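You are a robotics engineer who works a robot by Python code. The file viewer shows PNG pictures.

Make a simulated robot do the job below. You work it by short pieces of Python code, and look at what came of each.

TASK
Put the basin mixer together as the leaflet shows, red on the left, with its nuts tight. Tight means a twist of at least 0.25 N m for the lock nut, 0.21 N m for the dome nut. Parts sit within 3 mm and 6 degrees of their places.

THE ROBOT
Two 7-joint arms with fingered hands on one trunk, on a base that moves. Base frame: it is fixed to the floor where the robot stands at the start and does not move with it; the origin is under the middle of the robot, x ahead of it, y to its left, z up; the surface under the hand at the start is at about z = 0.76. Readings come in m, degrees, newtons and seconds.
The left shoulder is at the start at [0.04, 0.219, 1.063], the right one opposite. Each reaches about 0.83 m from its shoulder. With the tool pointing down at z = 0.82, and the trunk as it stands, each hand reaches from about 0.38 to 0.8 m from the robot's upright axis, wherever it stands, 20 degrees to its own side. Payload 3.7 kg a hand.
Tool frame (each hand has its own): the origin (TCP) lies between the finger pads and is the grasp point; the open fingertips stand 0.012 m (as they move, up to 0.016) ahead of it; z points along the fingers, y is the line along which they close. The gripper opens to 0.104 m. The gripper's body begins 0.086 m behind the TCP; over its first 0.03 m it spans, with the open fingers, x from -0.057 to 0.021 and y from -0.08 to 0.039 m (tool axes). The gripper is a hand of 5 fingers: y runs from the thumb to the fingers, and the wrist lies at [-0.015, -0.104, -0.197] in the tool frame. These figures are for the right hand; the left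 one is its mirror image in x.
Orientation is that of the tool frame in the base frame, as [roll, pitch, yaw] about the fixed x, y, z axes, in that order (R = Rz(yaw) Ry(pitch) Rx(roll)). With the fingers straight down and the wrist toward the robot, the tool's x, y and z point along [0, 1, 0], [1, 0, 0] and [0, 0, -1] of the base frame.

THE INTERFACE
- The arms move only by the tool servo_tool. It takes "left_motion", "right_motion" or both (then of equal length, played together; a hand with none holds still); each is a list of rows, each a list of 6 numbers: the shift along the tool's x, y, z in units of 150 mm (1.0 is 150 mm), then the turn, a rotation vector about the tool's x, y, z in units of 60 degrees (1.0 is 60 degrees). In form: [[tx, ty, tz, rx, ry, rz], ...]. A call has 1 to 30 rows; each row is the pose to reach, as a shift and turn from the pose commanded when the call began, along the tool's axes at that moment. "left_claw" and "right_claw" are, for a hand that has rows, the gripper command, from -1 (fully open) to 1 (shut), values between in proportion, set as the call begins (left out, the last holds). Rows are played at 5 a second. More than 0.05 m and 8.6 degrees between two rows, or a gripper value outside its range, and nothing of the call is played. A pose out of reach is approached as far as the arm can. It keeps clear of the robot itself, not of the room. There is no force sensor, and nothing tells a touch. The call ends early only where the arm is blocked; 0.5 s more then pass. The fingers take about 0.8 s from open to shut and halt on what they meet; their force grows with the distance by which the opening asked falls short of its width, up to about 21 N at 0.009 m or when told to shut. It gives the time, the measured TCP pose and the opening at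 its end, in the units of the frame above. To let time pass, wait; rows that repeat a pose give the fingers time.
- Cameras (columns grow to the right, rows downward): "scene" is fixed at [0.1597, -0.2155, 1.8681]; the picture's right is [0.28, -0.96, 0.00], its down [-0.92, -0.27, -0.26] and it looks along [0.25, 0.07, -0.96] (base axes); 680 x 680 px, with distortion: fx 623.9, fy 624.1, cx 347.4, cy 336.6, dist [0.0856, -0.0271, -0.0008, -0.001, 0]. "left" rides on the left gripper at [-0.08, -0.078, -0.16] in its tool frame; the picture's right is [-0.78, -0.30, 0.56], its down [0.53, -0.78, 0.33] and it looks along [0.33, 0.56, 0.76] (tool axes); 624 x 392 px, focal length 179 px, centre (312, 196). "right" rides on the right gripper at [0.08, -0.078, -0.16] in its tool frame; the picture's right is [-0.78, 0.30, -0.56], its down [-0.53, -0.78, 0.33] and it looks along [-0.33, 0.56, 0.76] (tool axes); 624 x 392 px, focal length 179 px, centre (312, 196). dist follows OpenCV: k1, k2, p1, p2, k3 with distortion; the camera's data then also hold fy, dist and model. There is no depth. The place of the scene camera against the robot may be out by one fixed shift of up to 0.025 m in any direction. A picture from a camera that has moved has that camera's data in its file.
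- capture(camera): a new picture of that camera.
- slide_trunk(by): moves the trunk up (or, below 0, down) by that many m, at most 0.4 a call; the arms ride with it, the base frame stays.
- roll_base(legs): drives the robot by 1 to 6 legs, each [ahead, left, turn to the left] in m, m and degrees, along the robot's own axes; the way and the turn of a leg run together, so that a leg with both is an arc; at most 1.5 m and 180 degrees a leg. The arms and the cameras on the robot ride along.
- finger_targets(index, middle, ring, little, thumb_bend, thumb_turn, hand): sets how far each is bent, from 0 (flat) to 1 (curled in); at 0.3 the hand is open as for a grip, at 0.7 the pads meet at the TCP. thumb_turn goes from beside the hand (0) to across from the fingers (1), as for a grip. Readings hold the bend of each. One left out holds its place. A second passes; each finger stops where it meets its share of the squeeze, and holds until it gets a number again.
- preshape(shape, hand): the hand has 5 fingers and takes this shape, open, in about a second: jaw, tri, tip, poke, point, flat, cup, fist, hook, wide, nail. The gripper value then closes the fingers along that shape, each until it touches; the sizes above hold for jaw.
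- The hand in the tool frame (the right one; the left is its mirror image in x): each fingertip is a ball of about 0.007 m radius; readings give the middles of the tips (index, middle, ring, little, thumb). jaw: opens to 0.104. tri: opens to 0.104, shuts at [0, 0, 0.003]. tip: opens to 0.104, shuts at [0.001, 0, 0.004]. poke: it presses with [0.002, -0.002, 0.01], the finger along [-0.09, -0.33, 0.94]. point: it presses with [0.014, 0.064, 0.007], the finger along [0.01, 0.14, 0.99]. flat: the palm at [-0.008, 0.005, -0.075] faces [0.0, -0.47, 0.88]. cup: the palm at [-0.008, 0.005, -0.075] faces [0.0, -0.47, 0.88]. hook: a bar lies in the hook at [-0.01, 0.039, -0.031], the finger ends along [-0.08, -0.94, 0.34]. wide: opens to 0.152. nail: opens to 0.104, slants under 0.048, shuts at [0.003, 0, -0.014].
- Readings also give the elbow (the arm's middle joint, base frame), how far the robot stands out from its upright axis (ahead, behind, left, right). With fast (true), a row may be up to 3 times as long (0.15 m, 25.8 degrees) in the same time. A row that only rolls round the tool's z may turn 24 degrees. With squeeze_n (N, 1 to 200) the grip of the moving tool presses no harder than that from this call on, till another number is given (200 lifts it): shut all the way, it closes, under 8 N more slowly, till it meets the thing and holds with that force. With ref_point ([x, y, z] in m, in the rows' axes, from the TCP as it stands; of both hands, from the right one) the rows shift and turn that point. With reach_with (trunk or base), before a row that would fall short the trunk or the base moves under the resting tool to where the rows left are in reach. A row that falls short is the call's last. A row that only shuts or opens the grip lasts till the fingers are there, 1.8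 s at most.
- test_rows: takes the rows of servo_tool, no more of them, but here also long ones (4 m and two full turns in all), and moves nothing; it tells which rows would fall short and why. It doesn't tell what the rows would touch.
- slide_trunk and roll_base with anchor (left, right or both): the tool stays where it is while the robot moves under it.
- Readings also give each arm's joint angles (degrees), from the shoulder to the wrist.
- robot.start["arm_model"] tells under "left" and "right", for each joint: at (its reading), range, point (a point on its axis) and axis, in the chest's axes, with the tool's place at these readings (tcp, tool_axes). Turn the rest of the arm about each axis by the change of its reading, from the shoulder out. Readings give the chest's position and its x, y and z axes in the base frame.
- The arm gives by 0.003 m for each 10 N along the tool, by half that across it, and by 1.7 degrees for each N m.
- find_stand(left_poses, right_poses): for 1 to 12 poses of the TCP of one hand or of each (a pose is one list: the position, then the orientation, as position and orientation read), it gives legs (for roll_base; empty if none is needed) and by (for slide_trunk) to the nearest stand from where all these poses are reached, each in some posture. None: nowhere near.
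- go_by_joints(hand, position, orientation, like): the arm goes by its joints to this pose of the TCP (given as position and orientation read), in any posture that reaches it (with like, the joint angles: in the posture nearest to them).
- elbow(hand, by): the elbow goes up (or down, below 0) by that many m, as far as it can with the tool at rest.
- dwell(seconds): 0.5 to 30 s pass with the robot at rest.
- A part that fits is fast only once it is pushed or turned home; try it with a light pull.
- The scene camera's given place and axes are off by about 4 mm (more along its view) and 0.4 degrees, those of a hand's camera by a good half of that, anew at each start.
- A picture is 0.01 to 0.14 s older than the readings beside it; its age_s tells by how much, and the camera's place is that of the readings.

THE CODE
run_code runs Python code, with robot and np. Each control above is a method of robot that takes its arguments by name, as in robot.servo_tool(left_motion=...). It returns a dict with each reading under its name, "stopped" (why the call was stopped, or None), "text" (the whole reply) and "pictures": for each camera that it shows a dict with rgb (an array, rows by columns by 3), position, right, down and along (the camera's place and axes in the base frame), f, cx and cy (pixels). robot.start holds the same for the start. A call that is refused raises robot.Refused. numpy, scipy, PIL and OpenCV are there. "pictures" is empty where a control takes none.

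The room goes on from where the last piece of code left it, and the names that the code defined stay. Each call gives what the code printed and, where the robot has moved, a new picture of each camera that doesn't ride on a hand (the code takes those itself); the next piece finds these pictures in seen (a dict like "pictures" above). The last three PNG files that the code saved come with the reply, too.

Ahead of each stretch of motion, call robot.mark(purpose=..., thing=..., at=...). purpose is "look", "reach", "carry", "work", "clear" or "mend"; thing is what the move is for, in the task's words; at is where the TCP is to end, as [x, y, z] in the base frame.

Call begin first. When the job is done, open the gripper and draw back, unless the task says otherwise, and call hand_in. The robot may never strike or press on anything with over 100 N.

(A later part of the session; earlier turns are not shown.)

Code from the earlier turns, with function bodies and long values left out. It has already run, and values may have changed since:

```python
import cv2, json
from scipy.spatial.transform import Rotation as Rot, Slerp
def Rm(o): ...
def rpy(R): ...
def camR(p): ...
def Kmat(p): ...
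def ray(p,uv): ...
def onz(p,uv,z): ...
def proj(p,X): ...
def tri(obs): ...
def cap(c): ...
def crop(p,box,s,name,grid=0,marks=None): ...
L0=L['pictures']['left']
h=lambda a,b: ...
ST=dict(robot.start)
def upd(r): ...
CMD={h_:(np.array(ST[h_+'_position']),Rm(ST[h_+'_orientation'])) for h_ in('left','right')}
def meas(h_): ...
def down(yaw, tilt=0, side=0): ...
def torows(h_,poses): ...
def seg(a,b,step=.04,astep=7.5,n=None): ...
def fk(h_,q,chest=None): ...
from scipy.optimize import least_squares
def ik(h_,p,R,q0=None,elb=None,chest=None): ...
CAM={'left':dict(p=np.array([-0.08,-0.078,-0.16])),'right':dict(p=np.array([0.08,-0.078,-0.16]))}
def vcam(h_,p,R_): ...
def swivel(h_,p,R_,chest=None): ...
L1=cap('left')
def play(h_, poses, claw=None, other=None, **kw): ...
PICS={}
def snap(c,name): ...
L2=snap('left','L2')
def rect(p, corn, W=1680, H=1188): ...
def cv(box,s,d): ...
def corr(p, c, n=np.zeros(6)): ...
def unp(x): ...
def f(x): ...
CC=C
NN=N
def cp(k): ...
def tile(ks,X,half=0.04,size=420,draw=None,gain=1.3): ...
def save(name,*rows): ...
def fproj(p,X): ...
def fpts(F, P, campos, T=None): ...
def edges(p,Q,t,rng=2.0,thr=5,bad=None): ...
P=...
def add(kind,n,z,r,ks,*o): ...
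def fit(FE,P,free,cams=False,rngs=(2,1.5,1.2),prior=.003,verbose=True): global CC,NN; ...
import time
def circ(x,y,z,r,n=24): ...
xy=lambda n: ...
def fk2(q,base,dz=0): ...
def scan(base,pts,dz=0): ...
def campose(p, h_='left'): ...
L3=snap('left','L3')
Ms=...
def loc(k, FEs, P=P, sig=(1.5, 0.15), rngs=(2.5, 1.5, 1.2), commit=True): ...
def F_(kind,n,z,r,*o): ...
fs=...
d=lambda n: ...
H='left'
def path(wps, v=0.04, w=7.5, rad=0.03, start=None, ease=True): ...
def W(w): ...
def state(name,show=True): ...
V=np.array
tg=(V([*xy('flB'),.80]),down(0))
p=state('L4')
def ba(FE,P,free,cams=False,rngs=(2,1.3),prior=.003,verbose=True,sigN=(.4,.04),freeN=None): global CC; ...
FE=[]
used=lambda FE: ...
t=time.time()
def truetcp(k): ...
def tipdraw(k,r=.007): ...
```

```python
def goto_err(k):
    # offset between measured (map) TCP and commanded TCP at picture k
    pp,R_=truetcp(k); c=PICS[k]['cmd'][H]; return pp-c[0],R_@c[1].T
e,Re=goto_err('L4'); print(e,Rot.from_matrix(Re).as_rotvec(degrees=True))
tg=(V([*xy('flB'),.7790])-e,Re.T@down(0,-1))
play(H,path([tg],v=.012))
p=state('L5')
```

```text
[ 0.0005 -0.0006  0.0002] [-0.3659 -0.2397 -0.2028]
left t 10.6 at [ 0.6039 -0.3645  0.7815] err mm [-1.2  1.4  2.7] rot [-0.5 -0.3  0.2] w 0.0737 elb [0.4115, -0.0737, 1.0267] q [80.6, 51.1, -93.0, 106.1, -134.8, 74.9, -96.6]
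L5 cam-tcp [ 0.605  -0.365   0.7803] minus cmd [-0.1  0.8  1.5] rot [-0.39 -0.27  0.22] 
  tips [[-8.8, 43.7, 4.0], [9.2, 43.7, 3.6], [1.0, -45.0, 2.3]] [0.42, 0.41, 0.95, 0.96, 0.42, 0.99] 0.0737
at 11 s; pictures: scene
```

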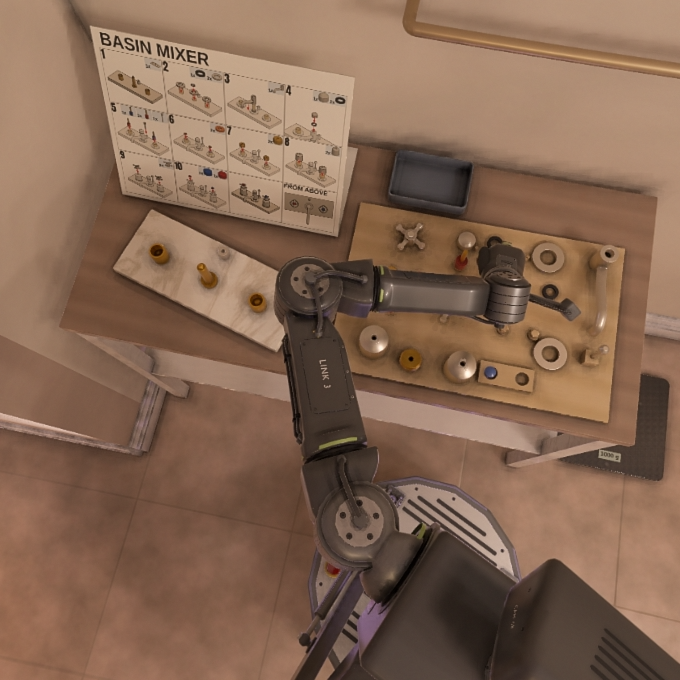

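```python
def feats(k,names):
    out=[]
    for n in names:
        if n[:2]=='fl': out+=[F_('all',n,'fl_z','fl_ro'),F_('all',n,'fl_z','fl_ri')]
        elif n[0]=='o': out+=[F_('far',n,'o_z','o_ro'),F_('near',n,'o_z0','o_ro')]
        elif n[0]=='w': out+=[F_('far',n,'w_z','w_ro')]
        elif n[:3]=='nut': out+=[F_('far',n,'n_z','n_r'),F_('all',n,'n_z','n_ri')]
        elif n[:2]=='sh': out+=[F_('all',n,'sh_z','sh_r')]
        elif n[0]=='v': out+=[F_('all',n,'v_z','v_ri')]
        elif n=='stud': out+=[F_('cyl',n,.81,'s_r',.84)]
        elif n=='spout': out+=[F_('all',n,'sp_z','sp_r')]
        elif n=='guide': out+=[F_('all',n,'g_z','g_ri')]
        elif n=='dome': out+=[F_('all',n,'d_z','d_r')]
    return out
loc('L5',feats('L5',['flA','flB','flC','oB','spout']),sig=(.6,.06)); print(truetcp('L5')[0],fk(H,ST['left_joint angles'])[0],fk(H,PICS['L4']['st']['left_joint angles'])[0])
save('a.png',tile(['L5'],[*xy('flB'),.775],.055,1000,d('flB')+tipdraw('L5'),1.6))
```

```text
L5 pose corr [ 0.63  0.06 -0.09 -0.01 -0.02 -0.05] rms 0.83
[ 0.6057 -0.3651  0.7802] [ 0.6024 -0.3633  0.7834] [ 0.6038 -0.3665  0.8032]
at 11 s; pictures: a.png
```

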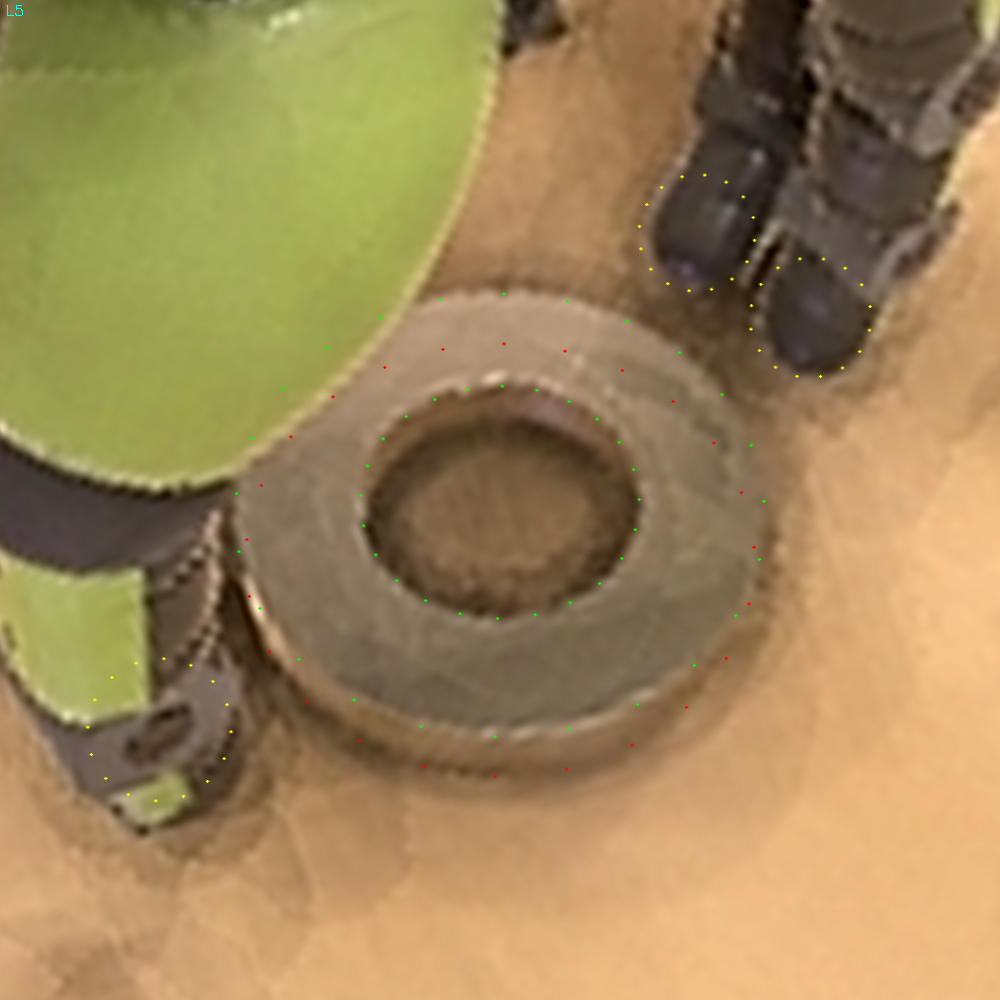

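```python
p=state('L5b')
c=CMD[H]; play(H,[(c[0]+[0,-.0005,-.001],c[1])]*2,claw=1,squeeze_n=8)
p=state('L6')
loc('L6',feats('L6',['flA','flC','oB','spout']),sig=(.6,.06))
save('a.png',tile(['L6'],[*xy('flB'),.775],.055,1000,d('flB')+tipdraw('L6'),1.6))
```

```text
L5b cam-tcp [ 0.605  -0.365   0.7803] minus cmd [-0.1  0.8  1.5] rot [-0.39 -0.27  0.22] 
  tips [[-8.8, 43.7, 4.0], [9.2, 43.7, 3.6], [1.0, -45.0, 2.3]] [0.42, 0.41, 0.95, 0.96, 0.42, 0.99] 0.0737
left t 11.5 at [ 0.6043 -0.3664  0.7806] err mm [-0.8 -0.   2.8] rot [-0.4 -0.4  0.2] w 0.0562 elb [0.4086, -0.0761, 1.0287] q [80.5, 51.0, -93.1, 106.1, -135.1, 74.9, -96.5]
L6 cam-tcp [ 0.6045 -0.3645  0.7801] minus cmd [-0.6  1.8  2.3] rot [-0.39 -0.38  0.19] 
  tips [[-9.2, 33.8, 4.6], [9.3, 34.4, 4.8], [0.0, -36.2, 2.9]] [0.49, 0.48, 0.95, 0.96, 0.48, 0.99] 0.0562
L6 pose corr [ 1.   -1.14 -0.65 -0.01 -0.01 -0.04] rms 0.99
at 11 s; pictures: scene, a.png
```

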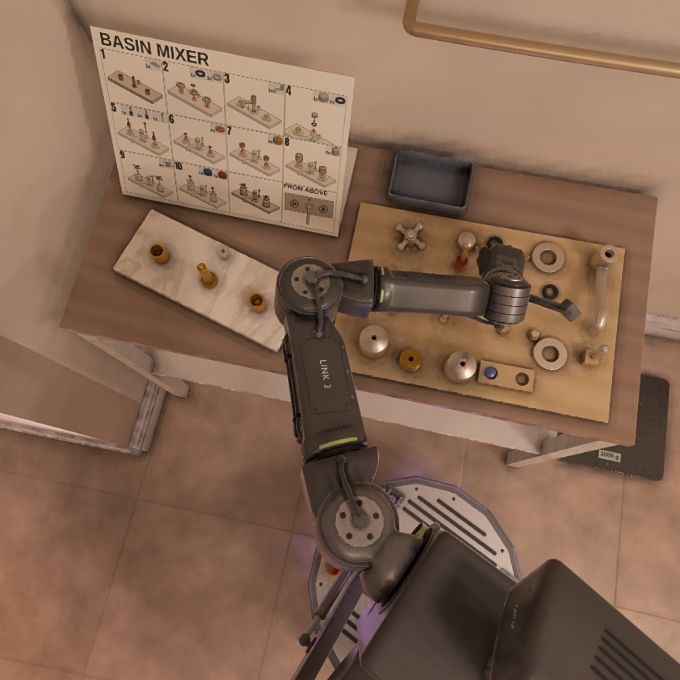

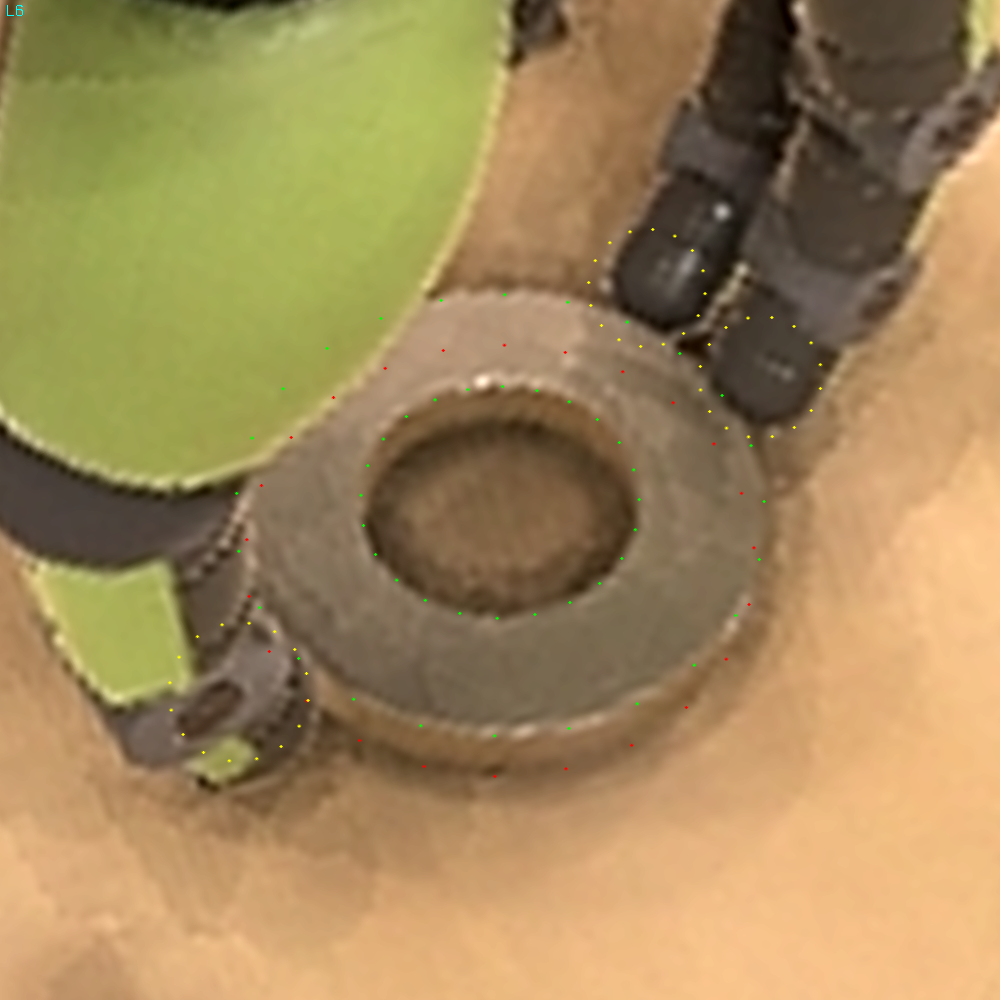

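```python
def handmask(p):
    im=p['rgb'].astype(int); g=((im[...,1]>im[...,0]+6)&(im[...,1]>im[...,2]+22)).astype(np.uint8)
    return cv2.dilate(g,np.ones((5,5),np.uint8))>0
def posefit(k,fe,T0,sig=(3,3,1,2,2),rngs=(3,2,1.3,1.3),mask=None,verbose=True):
    # fe in the part's frame (z up); T0=(p,R) first guess in map frame; sig mm,mm,mm,deg,deg
    p=cp(k); x=np.zeros(5); sig=np.array(sig,float); hm=handmask(p) if mask is None else (handmask(p)|mask)
    Tx=lambda x:(T0[0]+x[:3]/1000,Rot.from_rotvec(np.radians([x[3],x[4],0])).as_matrix()@T0[1])
    for rng in rngs:
        T=Tx(x); E=[]
        for F in fe:
            Q,t=fpts(F,P,p['position'],T); e,n,w=edges(p,Q,t,rng)
            ij=np.clip(np.round(e).astype(int),0,[hm.shape[1]-1,hm.shape[0]-1]); w=w*~hm[ij[:,1],ij[:,0]]
            E.append(((Q-T[0])@T[1],e,n,w))
        Q,e,n,w=[np.concatenate(a) for a in zip(*E)]
        def res(x): T=Tx(x); return ((fproj(p,Q@T[1].T+T[0])-e)*n).sum(1)
        for it in range(5):
            r=res(x); G=np.stack([(res(x+np.eye(5)[i]*1e-3)-r)/1e-3 for i in range(5)],1)
            ww=(w/.45)**2/(1+(r/(.4*rng))**2); A=G.T@(G*ww[:,None])+np.diag(1/sig**2)
            x=x-np.linalg.solve(A,G.T@(r*ww)+x/sig**2)
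    if verbose: print(' fit',k,'d',x.round(2),'sd',np.sqrt(np.diag(np.linalg.inv(A))).round(2),'med',np.median(np.abs(r[w>0])).round(2),'n',int((w>0).sum()))
    return Tx(x)
def tohand(k,T):
    pp,R_=truetcp(k); return R_.T@(T[0]-pp),R_.T@T[1]
def toworld(k,G):
    pp,R_=truetcp(k); return pp+R_@G[0],R_@G[1]
def dots(fe,T,k,col=(0,255,0)): return [(fpts(F,P,cp(k)['position'],T)[0],col) for F in fe]
def gshow(G): print('  in hand mm',(G[0]*1000).round(2),'axis',np.degrees(G[1][:2,2]).round(2))
I3=np.eye(3)
FL=[('all',0,0,0,.0153),('all',0,0,0,.0290)]
T=posefit('L6',FL,(V([*xy('flB'),P['fl_z']]),I3),sig=(3,3,.4,.5,.5)); G6=tohand('L6',T); gshow(G6)
robot.mark(purpose='carry',thing='flange ring',at=[*xy('vR'),.79])
c=CMD[H]; play(H,[(c[0]+[0,0,z],c[1]) for z in(.004,.012,.024,.04,.06)])
p=state('L7'); T=posefit('L7',FL,toworld('L7',G6),sig=(3,3,1,3,3)); G=tohand('L7',T); gshow(G)
save('a.png',tile(['L7'],T[0],.055,800,dots(FL,T,'L7'),1.6))
```

```text
fit L6 d [ 0.31  0.37 -0.19 -0.04 -0.05] sd [0.2  0.21 0.36 0.43 0.41] med 0.18 n 58
  in hand mm [-0.34  0.35  4.13] axis [ 0.01 -0.9 ]
left t 13.7 at [ 0.6058 -0.3653  0.837 ] err mm [ 0.7  1.1 -0.8] rot [ 0.  -0.   0.2] w 0.0001 elb [0.4114, -0.073, 1.0486] q [86.4, 51.5, -89.7, 107.3, -128.2, 80.6, -100.8]
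L7 cam-tcp [ 0.6061 -0.3663  0.8379] minus cmd [1.  0.  0.1] rot [0.06 0.07 0.08] 
  tips [[-8.9, 5.4, 4.4], [8.7, 6.6, 4.6], [-0.5, -10.2, 3.1]] [0.69, 0.7, 0.95, 0.96, 0.68, 1.0] 0.0001
 fit L7 d [-0.82 -1.39 -0.16 -1.24  1.75] sd [0.47 0.5  0.9  1.48 1.45] med 0.63 n 33
  in hand mm [-1.73 -0.48  4.29] axis [1.25 0.85]
at 14 s; pictures: scene, a.png
```

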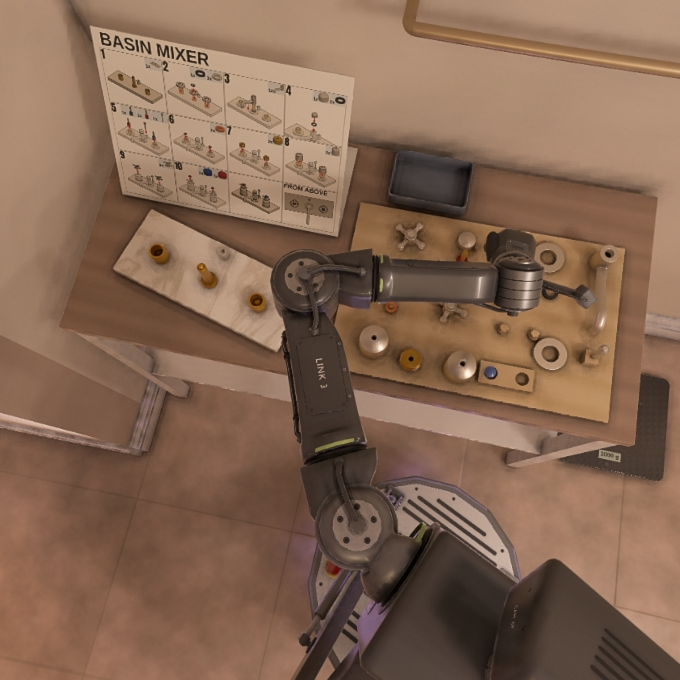

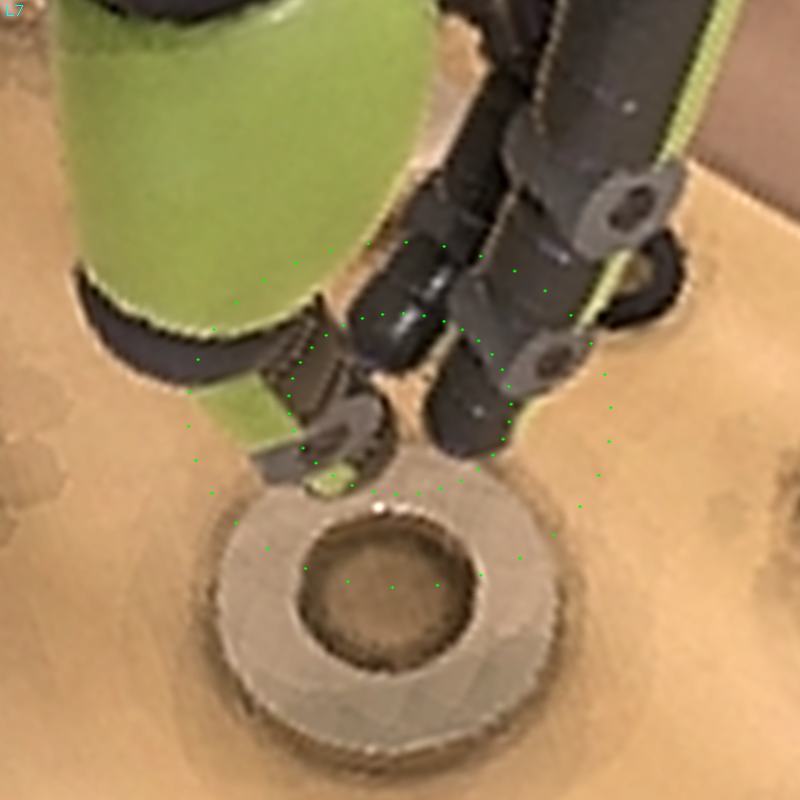

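```python
robot.mark(purpose='mend',thing='flange ring',at=[*xy('flB'),.778])
loc('L7',feats('L7',['flA','flC','oB','spout']),sig=(.6,.06))
T=posefit('L7',FL,(V([*xy('flB'),P['fl_z']]),I3),sig=(3,3,.2,.3,.3),rngs=(4,3,2,1.3)); print(T[0]); P['flBx'],P['flBy']=T[0][:2]
r=upd(robot.preshape(shape='nail',hand='left')); print(r['left_fingertips'],r['left_bend'],r['left_grip_width'])
state('L8a')
e,Re=goto_err('L7')
play(H,path([(V([*xy('flB'),.792])-e,Re.T@down(0))],v=.02),claw=W(.068))
p=state('L8'); print(ST['left_fingertips'])
loc('L8',feats('L8',['flA','flC','oB','spout']),sig=(.6,.06))
save('a.png',tile(['L8'],[*xy('flB'),.785],.06,1000,d('flB')+tipdraw('L8'),1.6))
```

```text
L7 pose corr [ 0.81  0.51 -0.45  0.01 -0.02 -0.01] rms 0.76
 fit L7 d [-1.09  0.03  0.   -0.04  0.  ] sd [0.13 0.14 0.2  0.29 0.29] med 0.16 n 62
[ 0.6045 -0.3664  0.7755]
[[-0.0018, 0.0512, 0.0048], [0.0083, -0.0043, -0.0459], [0.0248, -0.0073, -0.0546], [0.0356, -0.0085, -0.0618], [-0.0002, -0.0559, 0.003]] [0.34, 0.92, 0.95, 0.96, 0.33, 0.97] 0.0958
L8a cam-tcp [ 0.6062 -0.3663  0.8381] minus cmd [1.1 0.1 0.3] rot [0.05 0.05 0.08] 
  tips [[-1.8, 51.2, 4.8], [8.3, -4.3, -45.9], [-0.2, -55.9, 3.0]] [0.34, 0.92, 0.95, 0.96, 0.33, 0.97] 0.0958
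left t 16.1 at [ 0.6019 -0.3652  0.7939] err mm [-0.7  1.8  1.6] rot [-0.3  0.3 -0. ] w 0.069 elb [0.4121, -0.0714, 1.0326] q [82.8, 51.6, -93.8, 107.6, -134.0, 75.2, -96.4]
L8 cam-tcp [ 0.6034 -0.367   0.7942] minus cmd [ 0.8 -0.   1.9] rot [-0.32  0.35 -0.04] 
  tips [[-0.7, 41.2, 2.0], [9.9, -3.7, -47.2], [-2.2, -42.6, 0.3]] [0.45, 0.93, 0.95, 0.96, 0.4, 1.0] 0.069
[[-0.0007, 0.0412, 0.002], [0.0099, -0.0037, -0.0472], [0.0248, -0.0073, -0.0546], [0.0361, -0.0081, -0.0612], [-0.0022, -0.0426, 0.0003]]
L8 pose corr [ 0.71  0.16 -1.03  0.   -0.02 -0.06] rms 0.93
at 16 s; pictures: scene, a.png
```

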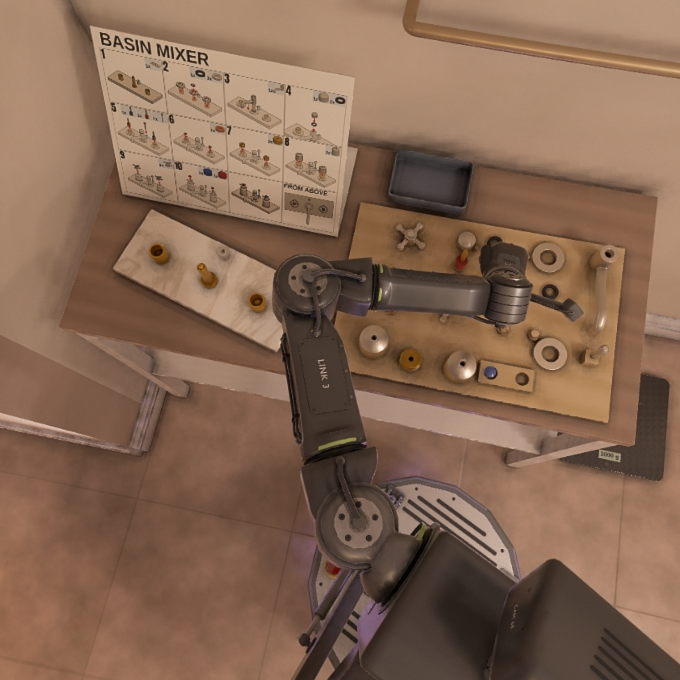

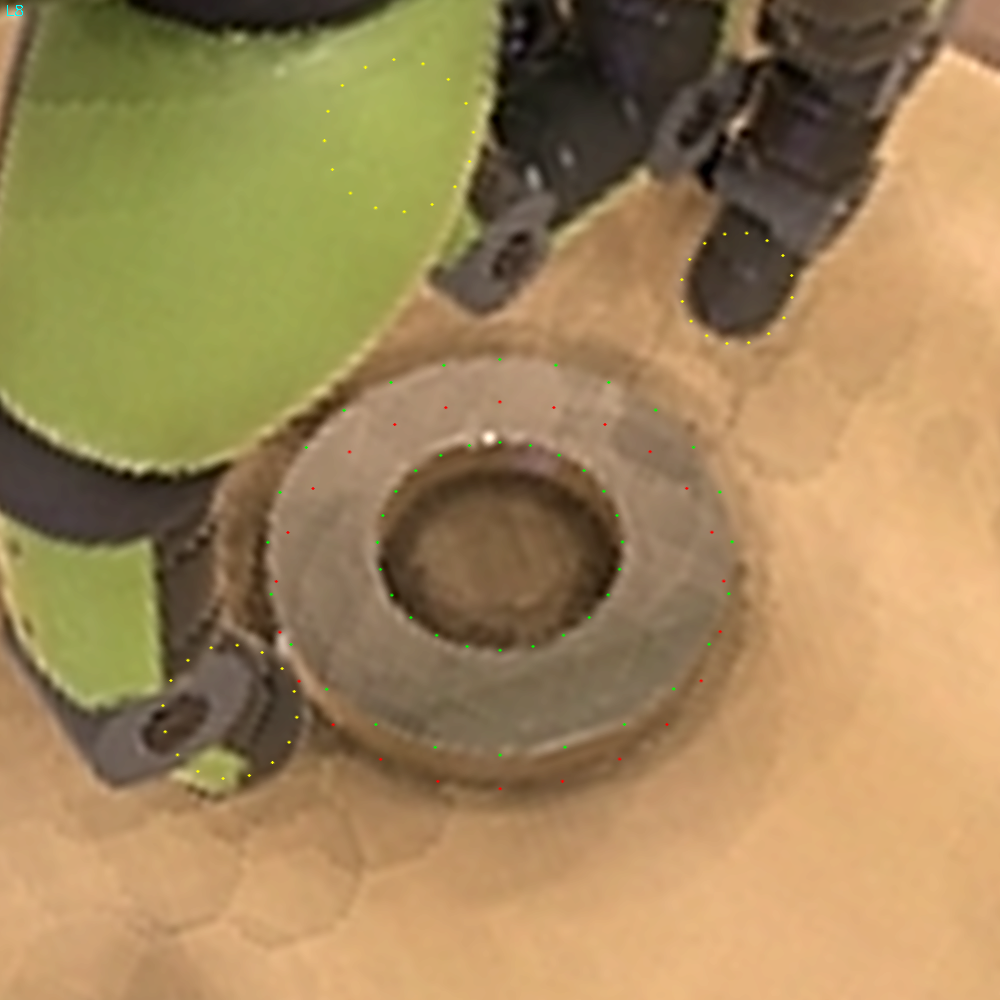

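```python
def tips(k=None):
    st=ST if k is None else PICS[k]['st']; return np.array(st['left_fingertips'])
e,Re=goto_err('L8'); print(e)
Rg=down(0,-1); mid=V([-.0015,-.0007,0])
base=V([*xy('flB'),0])-Rg@mid*[1,1,0]-e*[1,1,0]
play(H,path([(base+[0,0,.7765],Re.T@Rg)],v=.012),claw=W(.064))
p=state('L9'); loc('L9',feats('L9',['flA','flB','flC','oB','spout']),sig=(.6,.06)); print(truetcp('L9')[0],goto_err('L9')[0])
c=CMD[H]; play(H,[(c[0]+[0,0,-.003],c[1])])
p=state('L10'); loc('L10',feats('L10',['flA','flB','flC','oB','spout']),sig=(.6,.06)); print(truetcp('L10')[0],goto_err('L10')[0])
save('a.png',tile(['L9','L10'],[*xy('flB'),.775],.05,800,d('flB')+tipdraw('L10'),1.6))
```

```text
[0.0017 0.0001 0.0009]
left t 17.0 at [ 0.6044 -0.366   0.7777] err mm [ 0.8 -1.   1.2] rot [-0.1 -0.2 -0.2] w 0.0635 elb [0.4125, -0.0755, 1.0295] q [81.2, 51.0, -94.6, 106.4, -135.6, 74.2, -95.9]
L9 cam-tcp [ 0.6036 -0.3656  0.7774] minus cmd [ 0.1 -0.6  0.9] rot [-0.11 -0.14 -0.13] 
  tips [[0.7, 39.0, -2.4], [9.9, -3.7, -47.2], [1.0, -39.9, -2.6]] [0.48, 0.93, 0.95, 0.96, 0.39, 1.0] 0.0635
L9 pose corr [ 1.05  0.17 -0.81  0.   -0.01 -0.11] rms 0.92
[ 0.6049 -0.3656  0.7766] [ 0.0013 -0.0006  0.0001]
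left t 17.5 at [ 0.6036 -0.366   0.7738] err mm [ 0.  -1.   0.3] rot [-0.1 -0.3 -0.2] w 0.0636 elb [0.4114, -0.0774, 1.0279] q [80.8, 50.8, -94.7, 106.2, -136.0, 73.9, -95.7]
L10 cam-tcp [ 0.6033 -0.3662  0.774 ] minus cmd [-0.2 -1.2  0.5] rot [-0.05 -0.2  -0.29] 
  tips [[0.7, 39.0, -2.4], [9.9, -3.7, -47.2], [0.2, -39.2, -3.2]] [0.48, 0.93, 0.95, 0.96, 0.39, 1.0] 0.0636
L10 pose corr [ 2.05  0.25 -0.11 -0.01 -0.    0.01] rms 1.05
[ 0.6054 -0.366   0.7739] [ 0.0018 -0.001   0.0004]
at 18 s; pictures: scene, a.png
```

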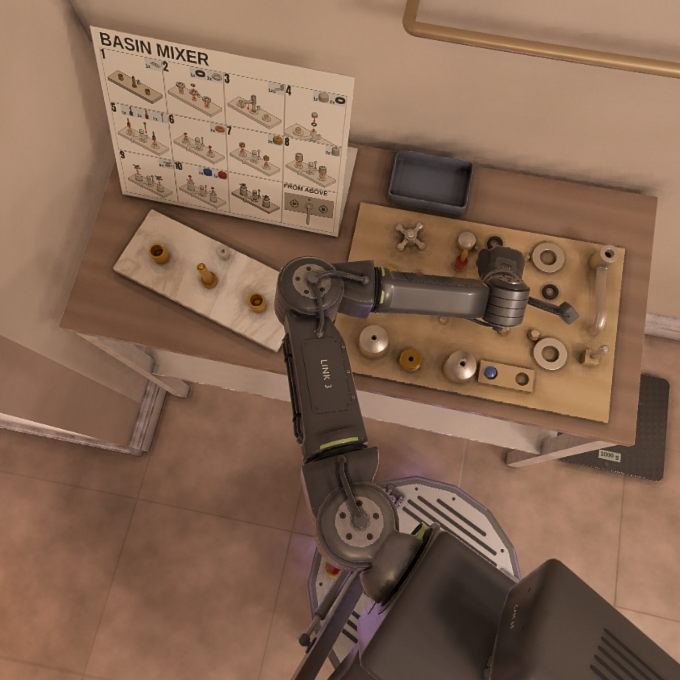

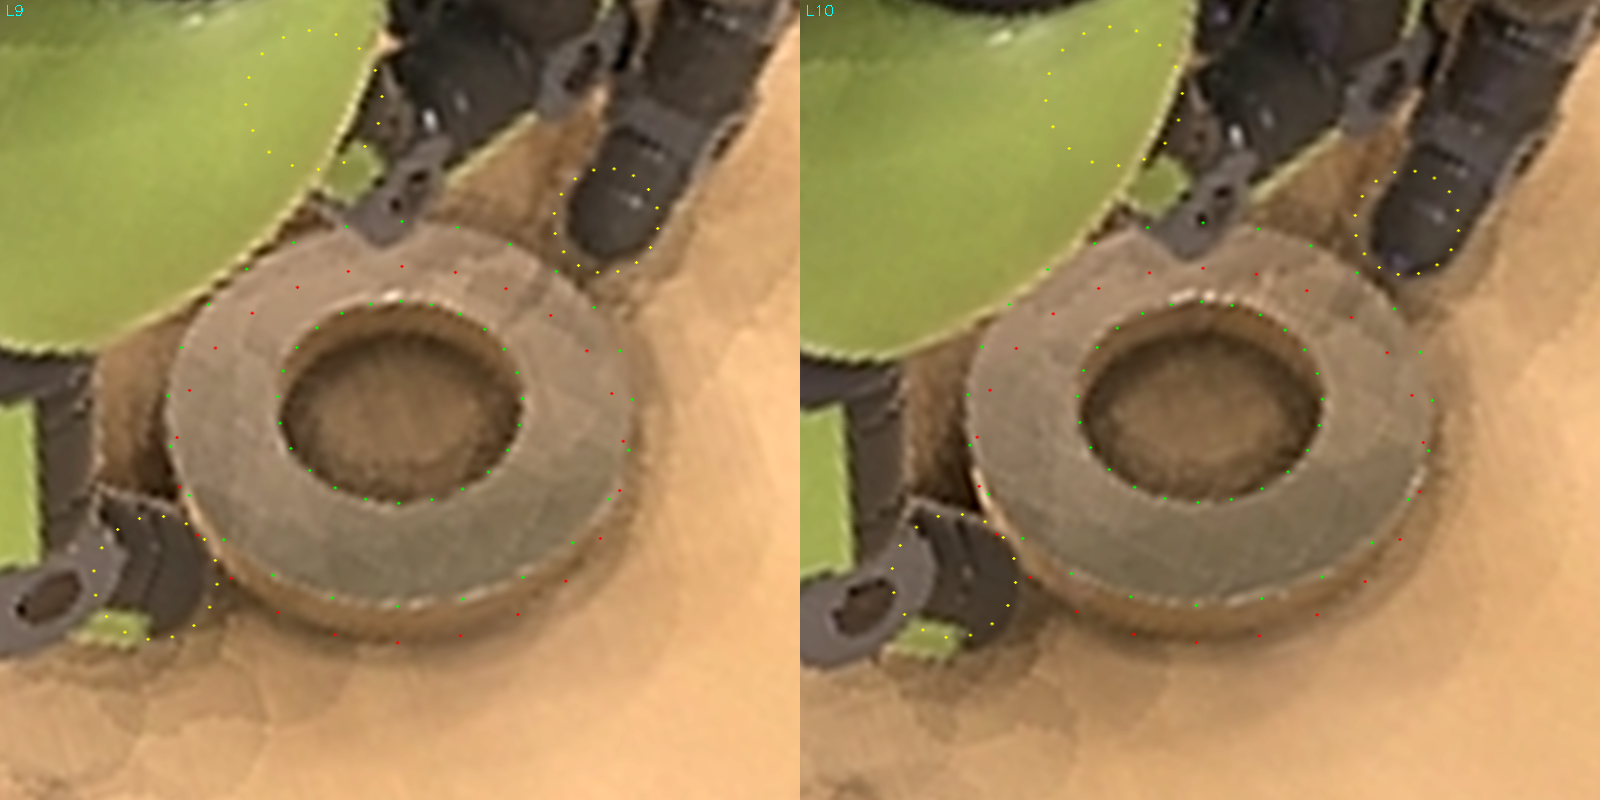

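```python
c=CMD[H]; play(H,[(c[0]+[-.0005,0,-.004],c[1])])
p=state('L11'); loc('L11',feats('L11',['flA','flB','flC','oB','spout']),sig=(.8,.06)); print(truetcp('L11')[0],goto_err('L11')[0])
```

```text
left t 18.2 at [ 0.6036 -0.3661  0.774 ] err mm [ 0.5 -1.1  4.5] rot [-0.3 -0.3  0.4] w 0.0637 elb [0.4101, -0.0751, 1.025] q [80.6, 50.5, -94.6, 106.0, -136.1, 74.1, -95.0]
L11 cam-tcp [ 0.6032 -0.3671  0.7733] minus cmd [ 0.2 -2.1  3.8] rot [-0.35 -0.18  0.45] 
  tips [[0.7, 39.0, -2.4], [9.9, -3.7, -47.2], [0.7, -40.1, -3.4]] [0.48, 0.93, 0.95, 0.96, 0.39, 1.0] 0.0637
L11 pose corr [ 1.76  0.07 -0.1  -0.01 -0.01 -0.06] rms 0.83
[ 0.6051 -0.3671  0.7732] [ 0.0021 -0.0021  0.0037]
at 18 s; pictures: scene
```

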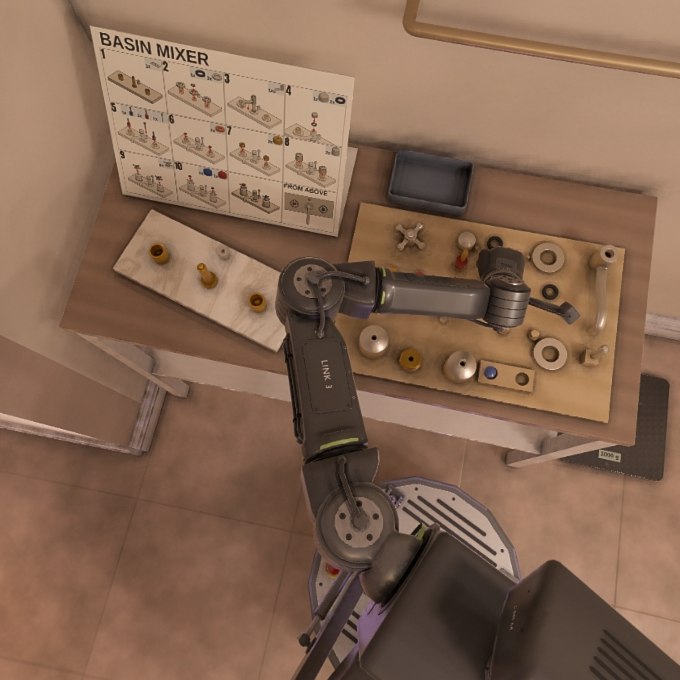

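```python
c=CMD[H]; play(H,[c],claw=1,squeeze_n=5)
p=state('L12'); loc('L12',feats('L12',['flA','flC','oB','spout']),sig=(.8,.06)); print(truetcp('L12')[0],goto_err('L12')[0])
T=posefit('L12',FL,(V([*xy('flB'),P['fl_z']]),I3),sig=(3,3,.4,.5,.5)); G6=tohand('L12',T); gshow(G6)
save('a.png',tile(['L12'],[*xy('flB'),.775],.05,900,dots(FL,T,'L12')+tipdraw('L12'),1.6))
```

```text
left t 18.9 at [ 0.6021 -0.3656  0.7715] err mm [-1.  -0.6  2. ] rot [-0.3  0.2  0.3] w 0.0532 elb [0.4108, -0.0745, 1.0232] q [80.4, 50.6, -94.7, 105.9, -135.9, 74.0, -95.1]
L12 cam-tcp [ 0.6036 -0.3677  0.7711] minus cmd [ 0.6 -2.7  1.6] rot [-0.3   0.17  0.32] 
  tips [[-0.5, 36.7, -6.8], [9.9, -3.7, -47.2], [-0.6, -31.5, -13.9]] [0.52, 0.93, 0.95, 0.96, 0.39, 1.0] 0.0532
L12 pose corr [ 0.45  1.12 -1.12  0.    0.   -0.02] rms 0.87
[ 0.6041 -0.3666  0.77  ] [ 0.001  -0.0016  0.0005]
 fit L12 d [ 0.07  0.24 -0.06 -0.2   0.04] sd [0.21 0.22 0.36 0.43 0.41] med 0.21 n 54
  in hand mm [ 0.42  0.41 -5.51] axis [ 0.21 -0.81]
at 19 s; pictures: scene, a.png
```

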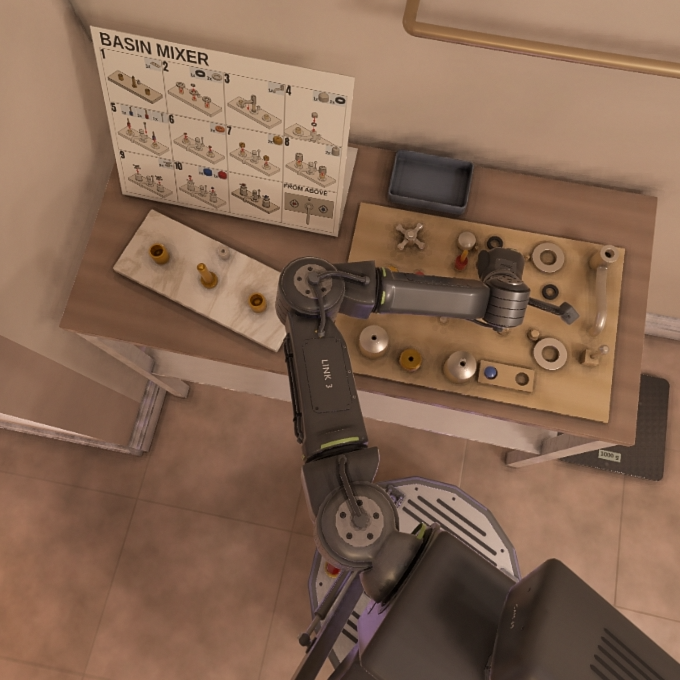

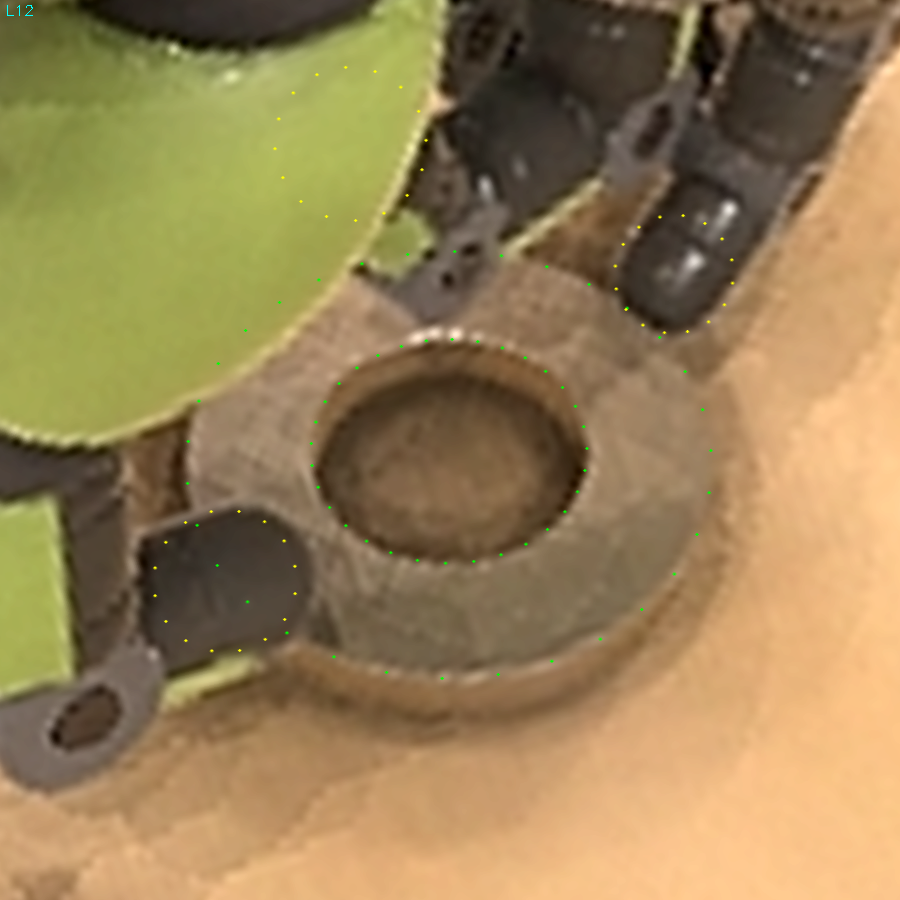

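```python
sc=cp('S3'); print('pegs',onz(sc,(502.6,327.5),.785),onz(sc,(533.6,333.5),.785),'small',onz(sc,(526.5,256),.78),onz(sc,(473,248),.775))
yaw=-12; Rg=down(yaw); yv=Rg[:,1]
wall=V([*xy('flB'),0])-yv*.0227
e=V([.0015,-.0005,0])
c=CMD[H]
play(H,[(c[0]+[0,0,z],c[1]) for z in(.008,.018)],claw=W(.056),squeeze_n=200)
play(H,path([(wall+[0,0,.785]-e,Rg)],v=.015,w=5),claw=W(.026))
p=state('L13'); print(ST['left_fingertips'])
loc('L13',feats('L13',['flA','flB','flC','oB','spout']),sig=(.8,.06)); print(truetcp('L13')[0],goto_err('L13')[0])
save('a.png',tile(['L13'],[*xy('flB'),.79],.07,1000,d('flB')+tipdraw('L13'),1.6))
```

```text
pegs [ 0.5266 -0.3915  0.785 ] [ 0.5309 -0.4463  0.785 ] small [ 0.6748 -0.404   0.78  ] [ 0.6659 -0.3064  0.775 ]
left t 22.1 at [ 0.6019 -0.3657  0.788 ] err mm [-1.2 -0.7  0.5] rot [-0.3  0.1  0.3] w 0.0553 elb [0.4127, -0.0737, 1.0318] q [82.1, 51.1, -93.8, 106.7, -134.1, 75.4, -96.3]
left t 23.4 at [ 0.5797 -0.3609  0.7875] err mm [-1.1  0.3  2.5] rot [-0.1  0.1 -0. ] w 0.0276 elb [0.3954, -0.0493, 1.0331] q [81.7, 56.9, -94.5, 113.0, -134.5, 67.6, -105.5]
L13 cam-tcp [ 0.5806 -0.3616  0.7864] minus cmd [-0.2 -0.3  1.4] rot [-0.14  0.11 -0.06] 
  tips [[-3.7, 17.6, -14.9], [9.1, -4.0, -48.1], [-1.9, -22.5, -16.0]] [0.72, 0.94, 0.96, 0.96, 0.5, 1.0] 0.0276
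[[-0.0037, 0.0176, -0.0149], [0.0091, -0.004, -0.0481], [0.0242, -0.0065, -0.0564], [0.0359, -0.0085, -0.0624], [-0.0019, -0.0225, -0.016]]
L13 pose corr [ 0.98 -0.04 -0.32 -0.01  0.   -0.01] rms 0.81
[ 0.5816 -0.3616  0.786 ] [ 0.0007 -0.0004  0.001 ]
at 23 s; pictures: scene, a.png
```

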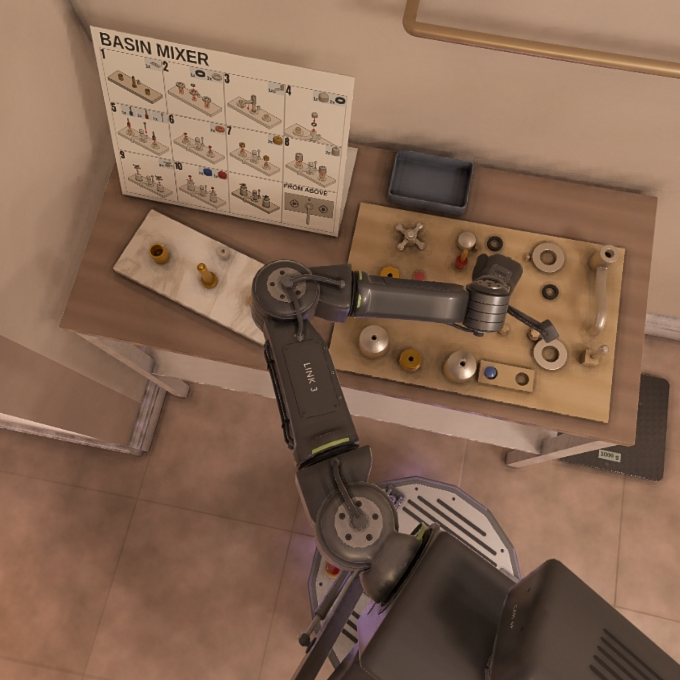

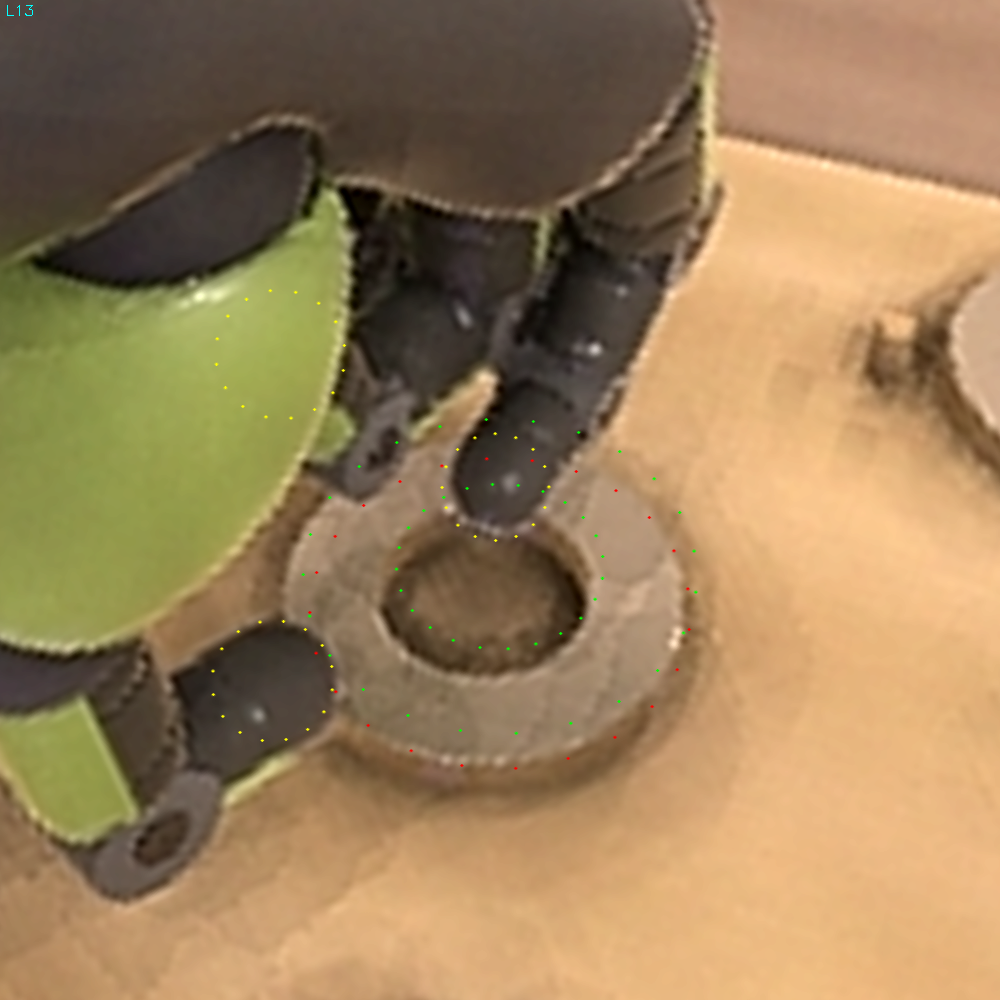

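```python
loc('L13',feats('L13',['flA','flC','oB','spout']),sig=(.8,.06))
T=posefit('L13',FL,(V([*xy('flB'),P['fl_z']])+[-.005,0,0],I3),sig=(5,5,.2,.3,.3),rngs=(4,3,2,1.3)); print(T[0]); P['flBx'],P['flBy']=T[0][:2]
e,Re=goto_err('L13')
mid=V([-.0028,-.0025,0]); wall=V([*xy('flB'),0])-yv*.0227-Rg@mid-e*[1,1,0]
play(H,path([(wall+[0,0,.772],Rg),(wall+[0,0,.7585],Rg)],v=.009))
p=state('L14')
play(H,[CMD[H]],claw=1,squeeze_n=8)
p=state('L15')
loc('L15',feats('L15',['flA','flC','oB','spout']),sig=(.8,.06)); print(truetcp('L15')[0],goto_err('L15')[0])
T=posefit('L15',FL,(V([*xy('flB'),P['fl_z']]),I3),sig=(3,3,.4,.5,.5)); G6=tohand('L15',T); gshow(G6)
save('a.png',tile(['L14','L15'],[*xy('flB')+np.array([-.015,0]),.775],.055,800,dots(FL,T,'L15')+tipdraw('L15'),1.6))
```

```text
L13 pose corr [ 0.98 -0.05 -0.32 -0.01  0.   -0.01] rms 0.84
 fit L13 d [-0.21  0.02  0.01  0.02  0.04] sd [0.19 0.13 0.19 0.28 0.28] med 0.19 n 56
[ 0.5993 -0.3664  0.7755]
left t 24.8 at [ 0.5794 -0.3582  0.7641] err mm [0.  0.9 5.6] rot [-0.5 -0.6  0. ] w 0.0268 elb [0.3917, -0.0468, 1.0235] q [78.6, 56.8, -95.5, 112.0, -138.7, 65.0, -103.6]
L14 cam-tcp [ 0.5793 -0.3596  0.7641] minus cmd [-0.1 -0.5  5.6] rot [-0.4  -0.43 -0.12] 
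  tips [[-1.5, 19.8, -13.6], [9.4, -3.7, -47.1], [-1.4, -20.8, -15.3]] [0.71, 0.93, 0.95, 0.96, 0.5, 1.0] 0.0268
left t 25.9 at [ 0.579  -0.3591  0.7616] err mm [-0.4 -0.   3.1] rot [-0.3 -0.  -0.1] w 0.0149 elb [0.394, -0.0457, 1.021] q [78.5, 56.7, -95.6, 111.9, -138.6, 65.0, -103.7]
L15 cam-tcp [ 0.5813 -0.3594  0.7607] minus cmd [ 2.  -0.3  2.2] rot [-0.47 -0.21 -0.12] 
  tips [[-2.7, 11.5, -14.0], [9.4, -3.7, -47.1], [-1.7, -20.3, -15.1]] [0.74, 0.93, 0.95, 0.96, 0.5, 1.0] 0.0149
L15 pose corr [ 0.29 -0.09 -1.07 -0.    0.02 -0.  ] rms 0.86
[ 0.5816 -0.3595  0.7596] [ 0.0022 -0.0004  0.0011]
 fit L15 d [ 0.23 -0.1  -0.08 -0.32 -0.21] sd [0.31 0.18 0.36 0.44 0.43] med 0.31 n 59
  in hand mm [ -3.25  19.12 -15.68] axis [-0.15  0.01]
at 26 s; pictures: scene, a.png
```

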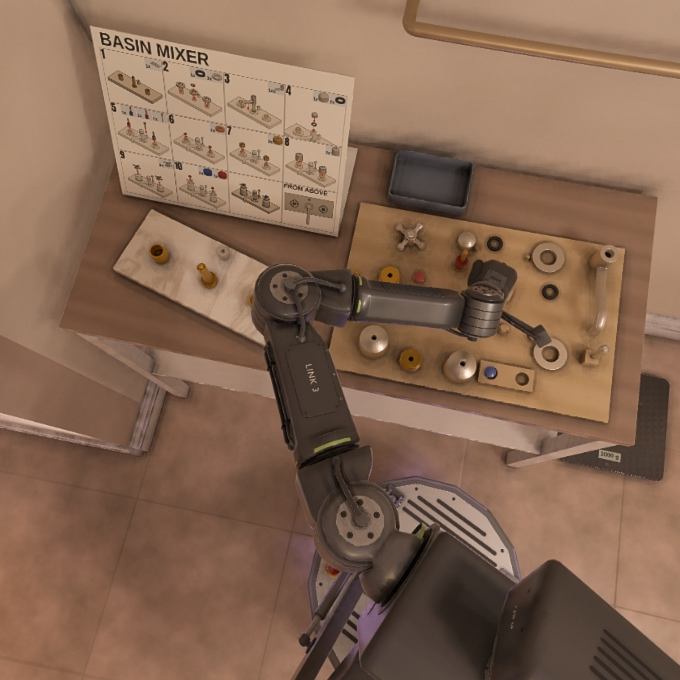

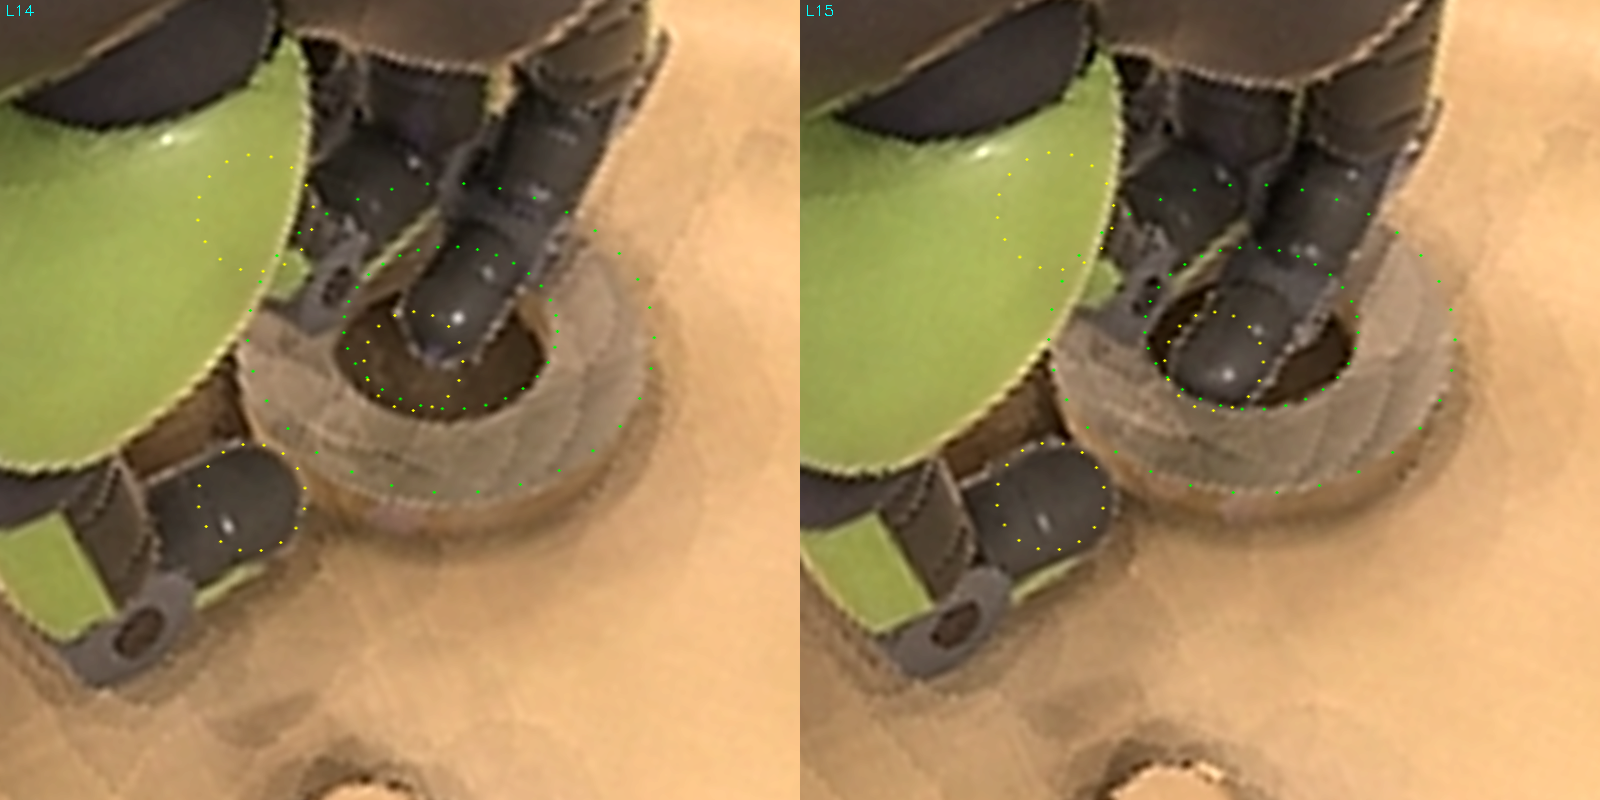

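```python
robot.mark(purpose='carry',thing='flange ring',at=[.47,-.03,.775])
c=CMD[H]; play(H,[(c[0]+[0,0,z],c[1]) for z in(.006,.014,.022,.030)])
p=state('L16'); T=posefit('L16',FL,toworld('L16',G6),sig=(3,3,3,6,6),rngs=(4,3,2,1.3)); G=tohand('L16',T); gshow(G)
save('a.png',tile(['L16'],T[0]+[-.015,0,0],.055,800,dots(FL,T,'L16'),1.6))
```

```text
left t 27.2 at [ 0.5787 -0.3573  0.7893] err mm [-0.7  1.8  0.8] rot [-0.3  0.2 -0.2] w 0.0046 elb [0.3915, -0.0446, 1.0345] q [81.6, 57.5, -93.9, 113.5, -134.2, 67.9, -106.0]
L16 cam-tcp [ 0.5793 -0.3594  0.7883] minus cmd [-0.1 -0.3 -0.2] rot [-0.22  0.24 -0.05] 
  tips [[-6.2, 8.0, -12.3], [9.6, -4.4, -55.9], [-3.4, -14.4, -14.9]] [0.75, 0.99, 1.0, 1.0, 0.5, 1.0] 0.0046
 fit L16 d [-0.63  0.26  3.23 -3.3   4.13] sd [1.07 0.58 1.41 1.09 0.95] med 0.43 n 36
  in hand mm [ -3.14  18.44 -18.91] axis [3.93 3.36]
at 27 s; pictures: scene, a.png
```

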